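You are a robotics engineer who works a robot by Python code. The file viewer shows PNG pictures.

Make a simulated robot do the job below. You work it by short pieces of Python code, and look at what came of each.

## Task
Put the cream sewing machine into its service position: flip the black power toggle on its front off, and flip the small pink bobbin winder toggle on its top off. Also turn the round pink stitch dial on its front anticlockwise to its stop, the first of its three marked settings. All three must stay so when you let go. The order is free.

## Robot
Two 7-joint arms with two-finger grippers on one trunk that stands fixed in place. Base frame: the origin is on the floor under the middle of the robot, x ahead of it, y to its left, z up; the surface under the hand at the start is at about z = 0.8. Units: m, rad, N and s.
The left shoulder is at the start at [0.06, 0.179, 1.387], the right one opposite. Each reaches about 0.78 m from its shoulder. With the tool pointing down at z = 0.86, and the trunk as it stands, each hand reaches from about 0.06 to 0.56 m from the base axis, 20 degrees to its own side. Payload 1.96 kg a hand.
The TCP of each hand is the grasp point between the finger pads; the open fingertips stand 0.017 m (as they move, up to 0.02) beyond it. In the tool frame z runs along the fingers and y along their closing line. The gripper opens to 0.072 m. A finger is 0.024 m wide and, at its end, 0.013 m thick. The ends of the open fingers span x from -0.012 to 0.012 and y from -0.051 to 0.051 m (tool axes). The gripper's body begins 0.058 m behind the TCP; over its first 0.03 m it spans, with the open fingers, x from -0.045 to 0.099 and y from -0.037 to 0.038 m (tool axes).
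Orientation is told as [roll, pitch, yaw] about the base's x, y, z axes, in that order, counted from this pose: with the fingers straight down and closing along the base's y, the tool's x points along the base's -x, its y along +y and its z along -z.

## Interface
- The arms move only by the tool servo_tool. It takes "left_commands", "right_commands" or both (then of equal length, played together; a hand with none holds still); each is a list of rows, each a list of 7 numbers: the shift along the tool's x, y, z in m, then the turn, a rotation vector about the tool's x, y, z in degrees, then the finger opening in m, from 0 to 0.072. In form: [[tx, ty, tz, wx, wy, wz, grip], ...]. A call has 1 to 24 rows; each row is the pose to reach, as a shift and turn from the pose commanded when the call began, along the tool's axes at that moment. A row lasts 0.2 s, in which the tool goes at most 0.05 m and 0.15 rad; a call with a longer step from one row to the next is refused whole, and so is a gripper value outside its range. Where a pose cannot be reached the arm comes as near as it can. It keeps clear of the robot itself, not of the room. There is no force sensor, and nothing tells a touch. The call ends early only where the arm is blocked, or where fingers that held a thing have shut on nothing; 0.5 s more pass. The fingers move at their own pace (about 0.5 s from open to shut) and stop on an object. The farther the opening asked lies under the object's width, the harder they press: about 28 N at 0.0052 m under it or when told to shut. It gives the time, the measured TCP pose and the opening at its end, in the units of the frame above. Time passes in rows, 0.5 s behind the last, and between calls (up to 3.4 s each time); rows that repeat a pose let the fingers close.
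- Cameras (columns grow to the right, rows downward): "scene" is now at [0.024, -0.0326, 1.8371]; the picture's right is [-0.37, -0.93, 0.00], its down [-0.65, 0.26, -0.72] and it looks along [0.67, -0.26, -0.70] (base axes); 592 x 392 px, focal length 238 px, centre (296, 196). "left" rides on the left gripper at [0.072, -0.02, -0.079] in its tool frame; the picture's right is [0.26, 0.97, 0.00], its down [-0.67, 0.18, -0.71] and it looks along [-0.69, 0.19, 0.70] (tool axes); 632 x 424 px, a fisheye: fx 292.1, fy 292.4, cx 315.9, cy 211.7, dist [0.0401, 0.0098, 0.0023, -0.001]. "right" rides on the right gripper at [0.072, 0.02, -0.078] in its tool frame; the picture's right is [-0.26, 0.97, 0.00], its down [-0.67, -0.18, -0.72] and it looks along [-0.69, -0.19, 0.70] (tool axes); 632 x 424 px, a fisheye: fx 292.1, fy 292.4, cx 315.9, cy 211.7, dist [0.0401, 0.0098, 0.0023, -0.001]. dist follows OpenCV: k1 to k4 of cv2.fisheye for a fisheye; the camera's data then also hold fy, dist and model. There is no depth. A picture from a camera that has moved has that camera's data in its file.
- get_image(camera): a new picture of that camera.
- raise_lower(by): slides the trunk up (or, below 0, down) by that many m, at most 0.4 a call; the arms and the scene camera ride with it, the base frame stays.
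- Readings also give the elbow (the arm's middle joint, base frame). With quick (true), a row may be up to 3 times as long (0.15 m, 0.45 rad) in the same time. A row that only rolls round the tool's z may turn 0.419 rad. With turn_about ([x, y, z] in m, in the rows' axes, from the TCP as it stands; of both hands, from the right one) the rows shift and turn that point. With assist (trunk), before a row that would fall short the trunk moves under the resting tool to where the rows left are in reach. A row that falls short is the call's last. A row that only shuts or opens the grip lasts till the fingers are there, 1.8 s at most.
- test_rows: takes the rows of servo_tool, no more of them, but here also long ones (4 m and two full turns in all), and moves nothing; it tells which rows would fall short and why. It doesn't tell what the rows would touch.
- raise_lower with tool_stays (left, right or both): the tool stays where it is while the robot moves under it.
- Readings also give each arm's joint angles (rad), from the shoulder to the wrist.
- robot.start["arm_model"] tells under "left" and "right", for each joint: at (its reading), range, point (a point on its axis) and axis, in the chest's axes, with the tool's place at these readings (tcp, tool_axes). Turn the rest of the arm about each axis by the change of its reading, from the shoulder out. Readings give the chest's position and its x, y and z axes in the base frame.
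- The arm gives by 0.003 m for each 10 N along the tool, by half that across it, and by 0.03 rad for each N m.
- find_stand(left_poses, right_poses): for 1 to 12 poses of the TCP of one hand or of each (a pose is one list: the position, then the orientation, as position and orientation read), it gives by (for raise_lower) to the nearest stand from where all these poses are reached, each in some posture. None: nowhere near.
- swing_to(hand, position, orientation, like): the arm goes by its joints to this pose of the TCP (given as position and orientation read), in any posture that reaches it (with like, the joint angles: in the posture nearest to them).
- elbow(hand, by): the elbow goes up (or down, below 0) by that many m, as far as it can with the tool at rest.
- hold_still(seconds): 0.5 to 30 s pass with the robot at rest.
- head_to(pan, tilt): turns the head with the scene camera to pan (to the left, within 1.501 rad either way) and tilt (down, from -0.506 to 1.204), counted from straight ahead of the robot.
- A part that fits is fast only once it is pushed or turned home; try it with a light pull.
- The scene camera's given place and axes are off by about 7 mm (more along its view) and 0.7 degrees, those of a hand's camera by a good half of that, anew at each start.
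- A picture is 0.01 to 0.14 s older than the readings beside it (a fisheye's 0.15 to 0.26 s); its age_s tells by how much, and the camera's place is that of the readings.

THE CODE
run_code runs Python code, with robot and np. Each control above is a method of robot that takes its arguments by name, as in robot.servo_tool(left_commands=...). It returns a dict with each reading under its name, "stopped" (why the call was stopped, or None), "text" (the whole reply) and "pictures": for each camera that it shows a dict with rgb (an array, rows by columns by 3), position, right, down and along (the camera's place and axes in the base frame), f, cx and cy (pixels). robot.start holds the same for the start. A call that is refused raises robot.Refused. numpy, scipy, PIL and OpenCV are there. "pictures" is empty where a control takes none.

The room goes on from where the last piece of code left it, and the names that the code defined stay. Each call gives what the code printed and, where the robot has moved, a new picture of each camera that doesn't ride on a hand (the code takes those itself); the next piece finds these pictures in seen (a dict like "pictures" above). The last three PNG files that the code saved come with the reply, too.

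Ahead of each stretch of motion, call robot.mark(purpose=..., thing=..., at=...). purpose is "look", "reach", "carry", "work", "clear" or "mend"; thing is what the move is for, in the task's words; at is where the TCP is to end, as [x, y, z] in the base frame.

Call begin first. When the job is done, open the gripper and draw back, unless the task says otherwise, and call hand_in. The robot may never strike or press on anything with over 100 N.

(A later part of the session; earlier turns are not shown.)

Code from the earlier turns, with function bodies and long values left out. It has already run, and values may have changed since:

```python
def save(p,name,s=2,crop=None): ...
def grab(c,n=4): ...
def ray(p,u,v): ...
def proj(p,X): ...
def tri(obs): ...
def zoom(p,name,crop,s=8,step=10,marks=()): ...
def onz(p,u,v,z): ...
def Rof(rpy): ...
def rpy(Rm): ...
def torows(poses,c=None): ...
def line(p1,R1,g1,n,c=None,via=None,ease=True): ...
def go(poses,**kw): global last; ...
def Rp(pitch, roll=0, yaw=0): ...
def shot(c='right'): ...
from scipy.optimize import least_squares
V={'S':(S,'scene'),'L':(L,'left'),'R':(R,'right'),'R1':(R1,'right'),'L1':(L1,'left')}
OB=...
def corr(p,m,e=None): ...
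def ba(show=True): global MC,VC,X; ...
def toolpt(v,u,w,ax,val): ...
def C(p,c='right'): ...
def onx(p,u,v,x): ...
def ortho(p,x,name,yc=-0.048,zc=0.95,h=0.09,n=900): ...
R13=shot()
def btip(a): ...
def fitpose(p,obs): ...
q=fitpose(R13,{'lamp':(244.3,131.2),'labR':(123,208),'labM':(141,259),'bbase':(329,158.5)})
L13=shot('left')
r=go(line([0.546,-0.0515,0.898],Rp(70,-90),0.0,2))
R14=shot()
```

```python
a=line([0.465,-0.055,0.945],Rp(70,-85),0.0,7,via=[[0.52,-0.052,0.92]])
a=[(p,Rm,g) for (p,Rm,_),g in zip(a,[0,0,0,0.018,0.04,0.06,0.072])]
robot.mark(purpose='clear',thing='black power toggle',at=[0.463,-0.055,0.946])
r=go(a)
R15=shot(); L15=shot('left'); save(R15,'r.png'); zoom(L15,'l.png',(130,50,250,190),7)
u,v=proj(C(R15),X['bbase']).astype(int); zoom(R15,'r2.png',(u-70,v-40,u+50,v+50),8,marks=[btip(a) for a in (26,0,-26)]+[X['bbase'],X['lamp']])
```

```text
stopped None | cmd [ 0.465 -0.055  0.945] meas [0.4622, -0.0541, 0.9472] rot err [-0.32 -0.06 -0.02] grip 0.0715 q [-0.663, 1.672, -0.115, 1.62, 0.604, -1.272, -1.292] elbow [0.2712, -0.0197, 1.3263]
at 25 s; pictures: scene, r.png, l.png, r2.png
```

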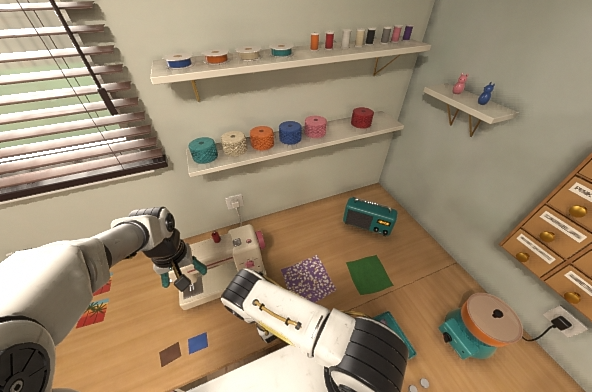

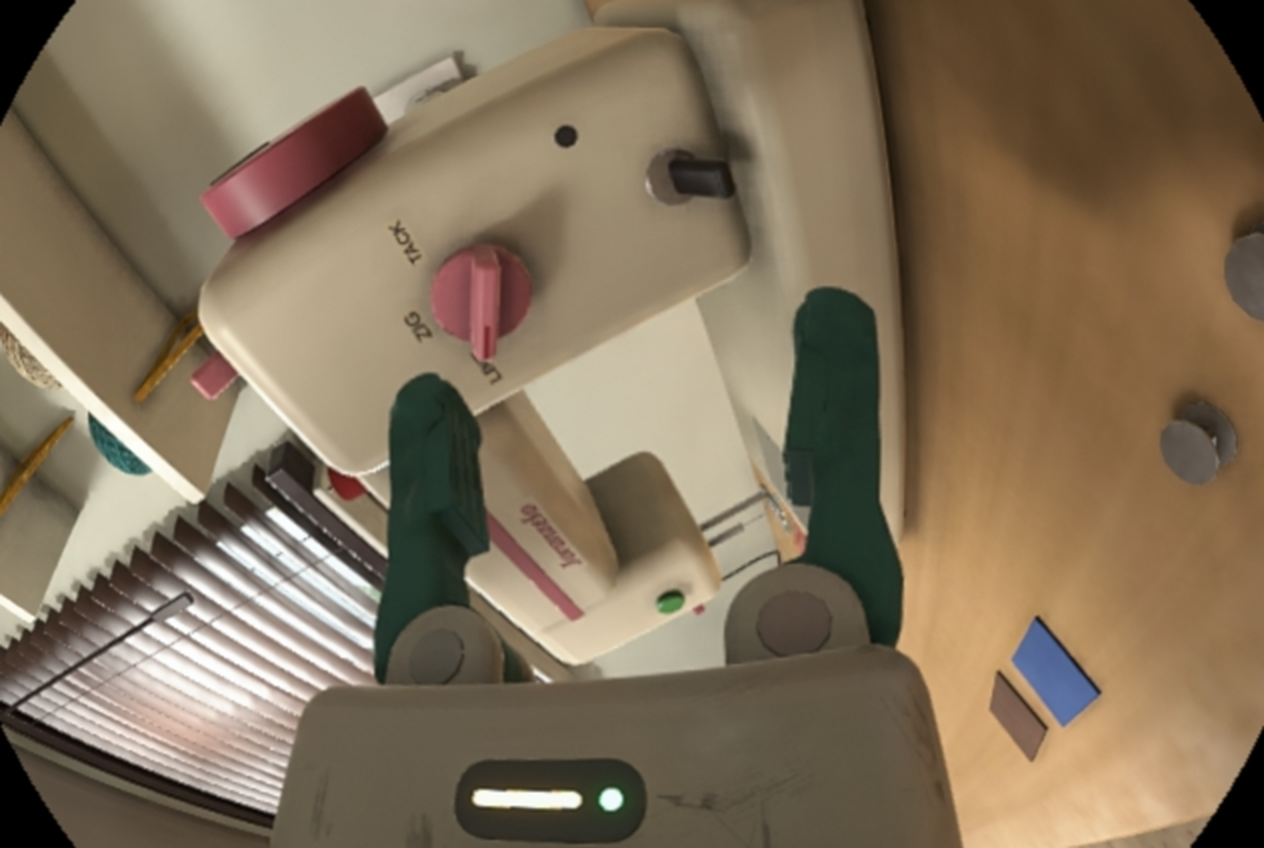

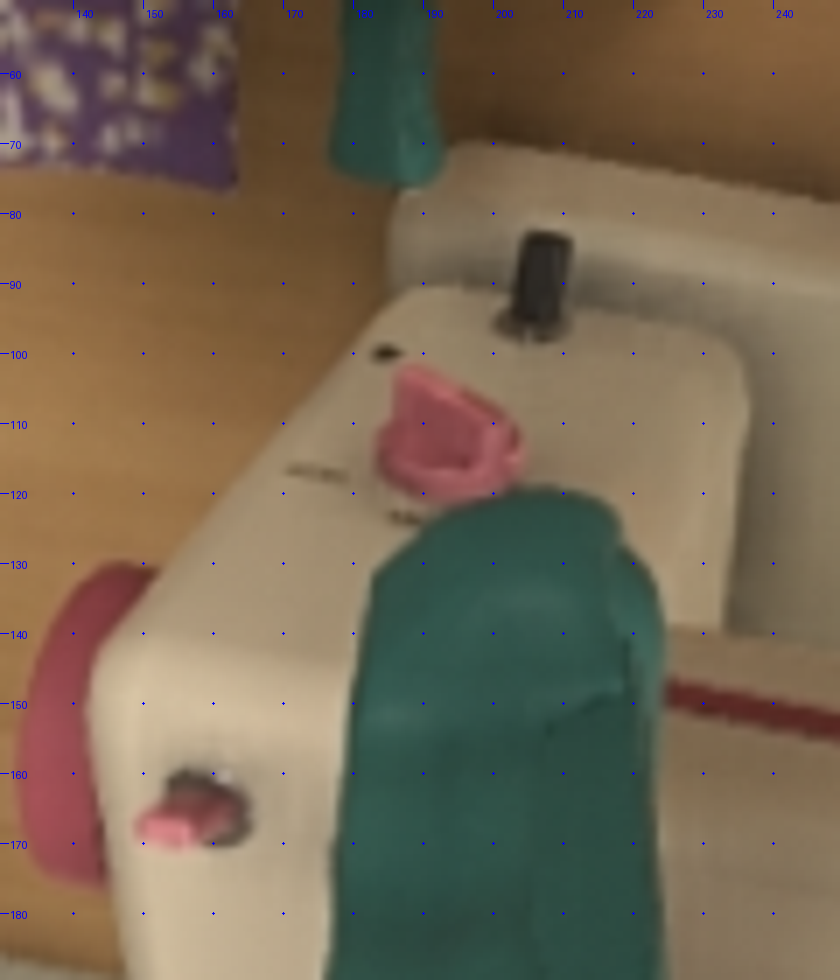

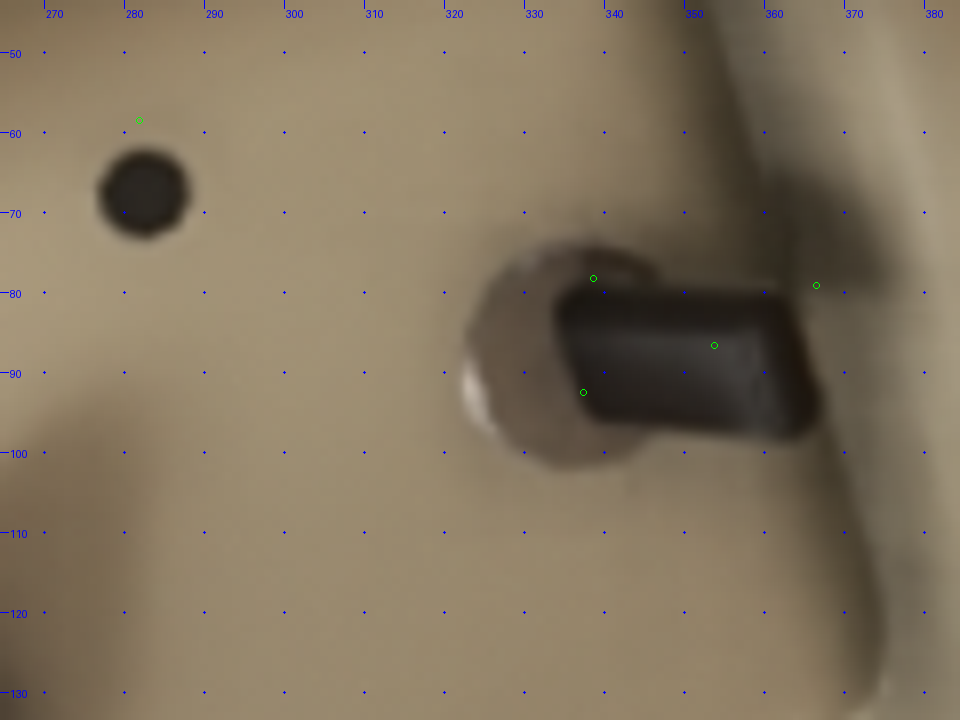

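```python
V['R15']=(R15,'right');V['L15']=(L15,'left')
OB['lamp']['R15']=(282.5,67.6);OB['lamp']['L15']=(184.7,100);OB['bbase']['R15']=(336.5,87.7);OB['bbase']['L15']=(205.6,95.6)
OB['labR']['R15']=(202,120.8);OB['labM']['R15']=(208.5,163)
OB['btip2']={'R15':(362.5,89.3),'L15':(207.8,83.2)}
OB['ptip3']['R15']=(102,192);OB['ptip3']['L15']=(153,167.8)
ba(False)
for k,b in (('btip','bbase'),('btip2','bbase')):
    d=X[k]-X[b]; print(k,d.round(4),np.degrees(np.arctan2(d[2],-d[0])).round(1))
for k in ('ptip','ptip3'):
    d=X[k]-X['pbase']; print(k,d.round(4),np.degrees(np.arctan2(d[0],d[2])).round(1))
ortho(VC['R15'],X['fin'][0],'o.png',zc=0.97,h=0.05)
save(L15,'l.png')
```

```text
btip [-0.0218  0.0005  0.0107] 26.1
btip2 [-0.0218  0.0003 -0.0097] -24.0
ptip [0.0102 0.0002 0.0208] 26.2
ptip3 [-0.0115 -0.      0.0204] -29.3
at 25 s; pictures: o.png, l.png
```

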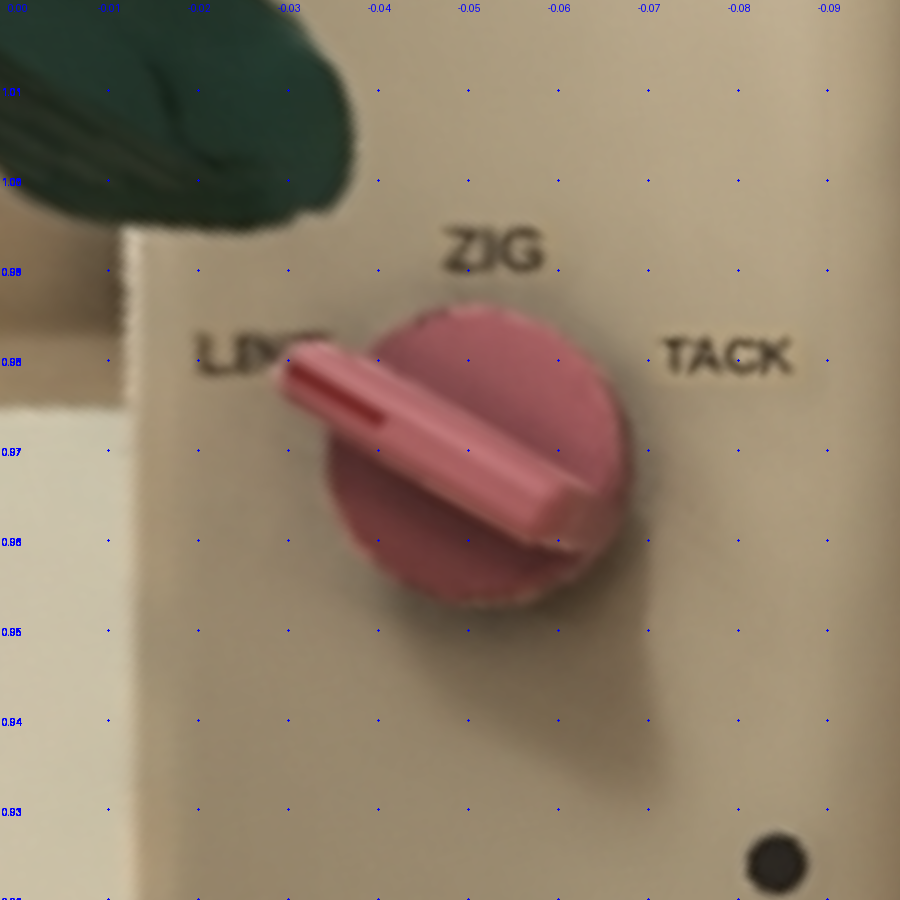

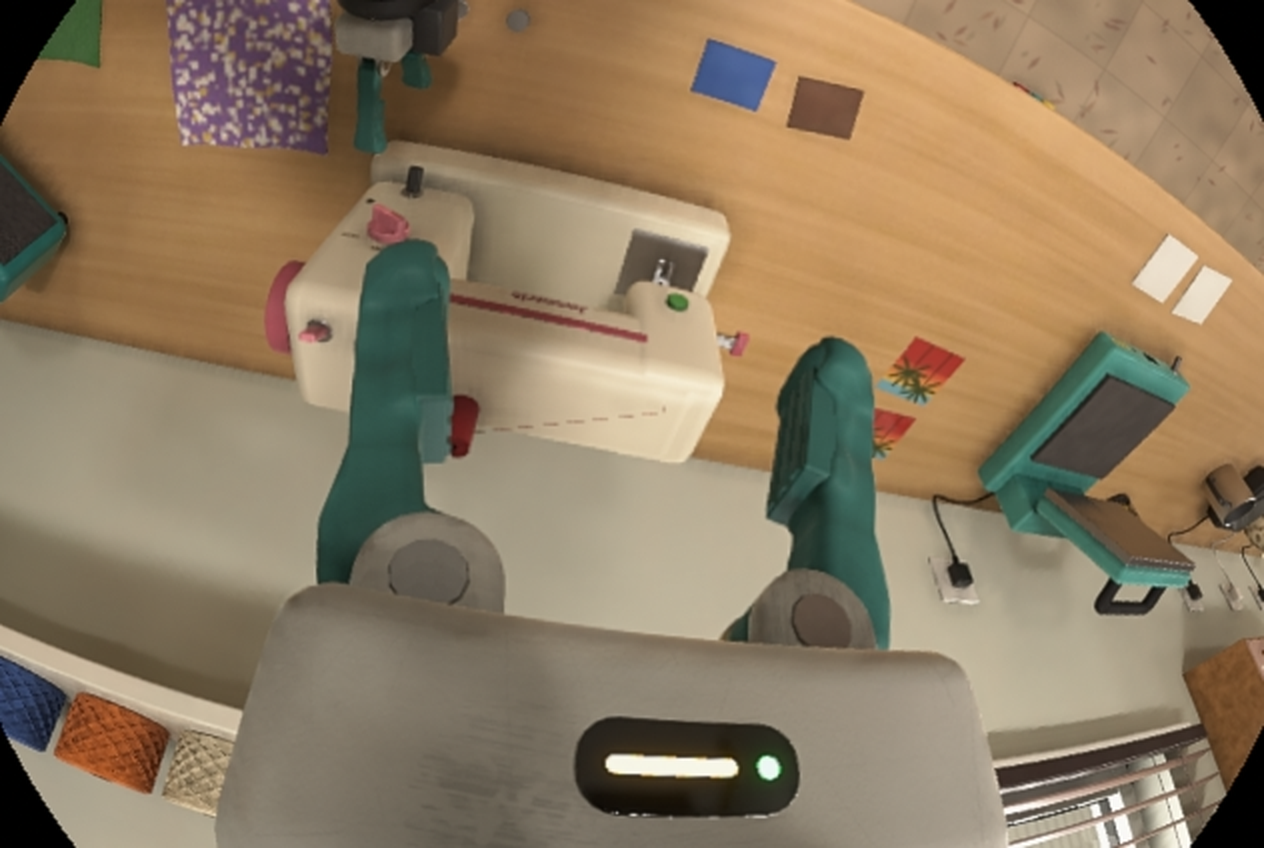

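Request:
hand_in()

```text
Handed in.
```

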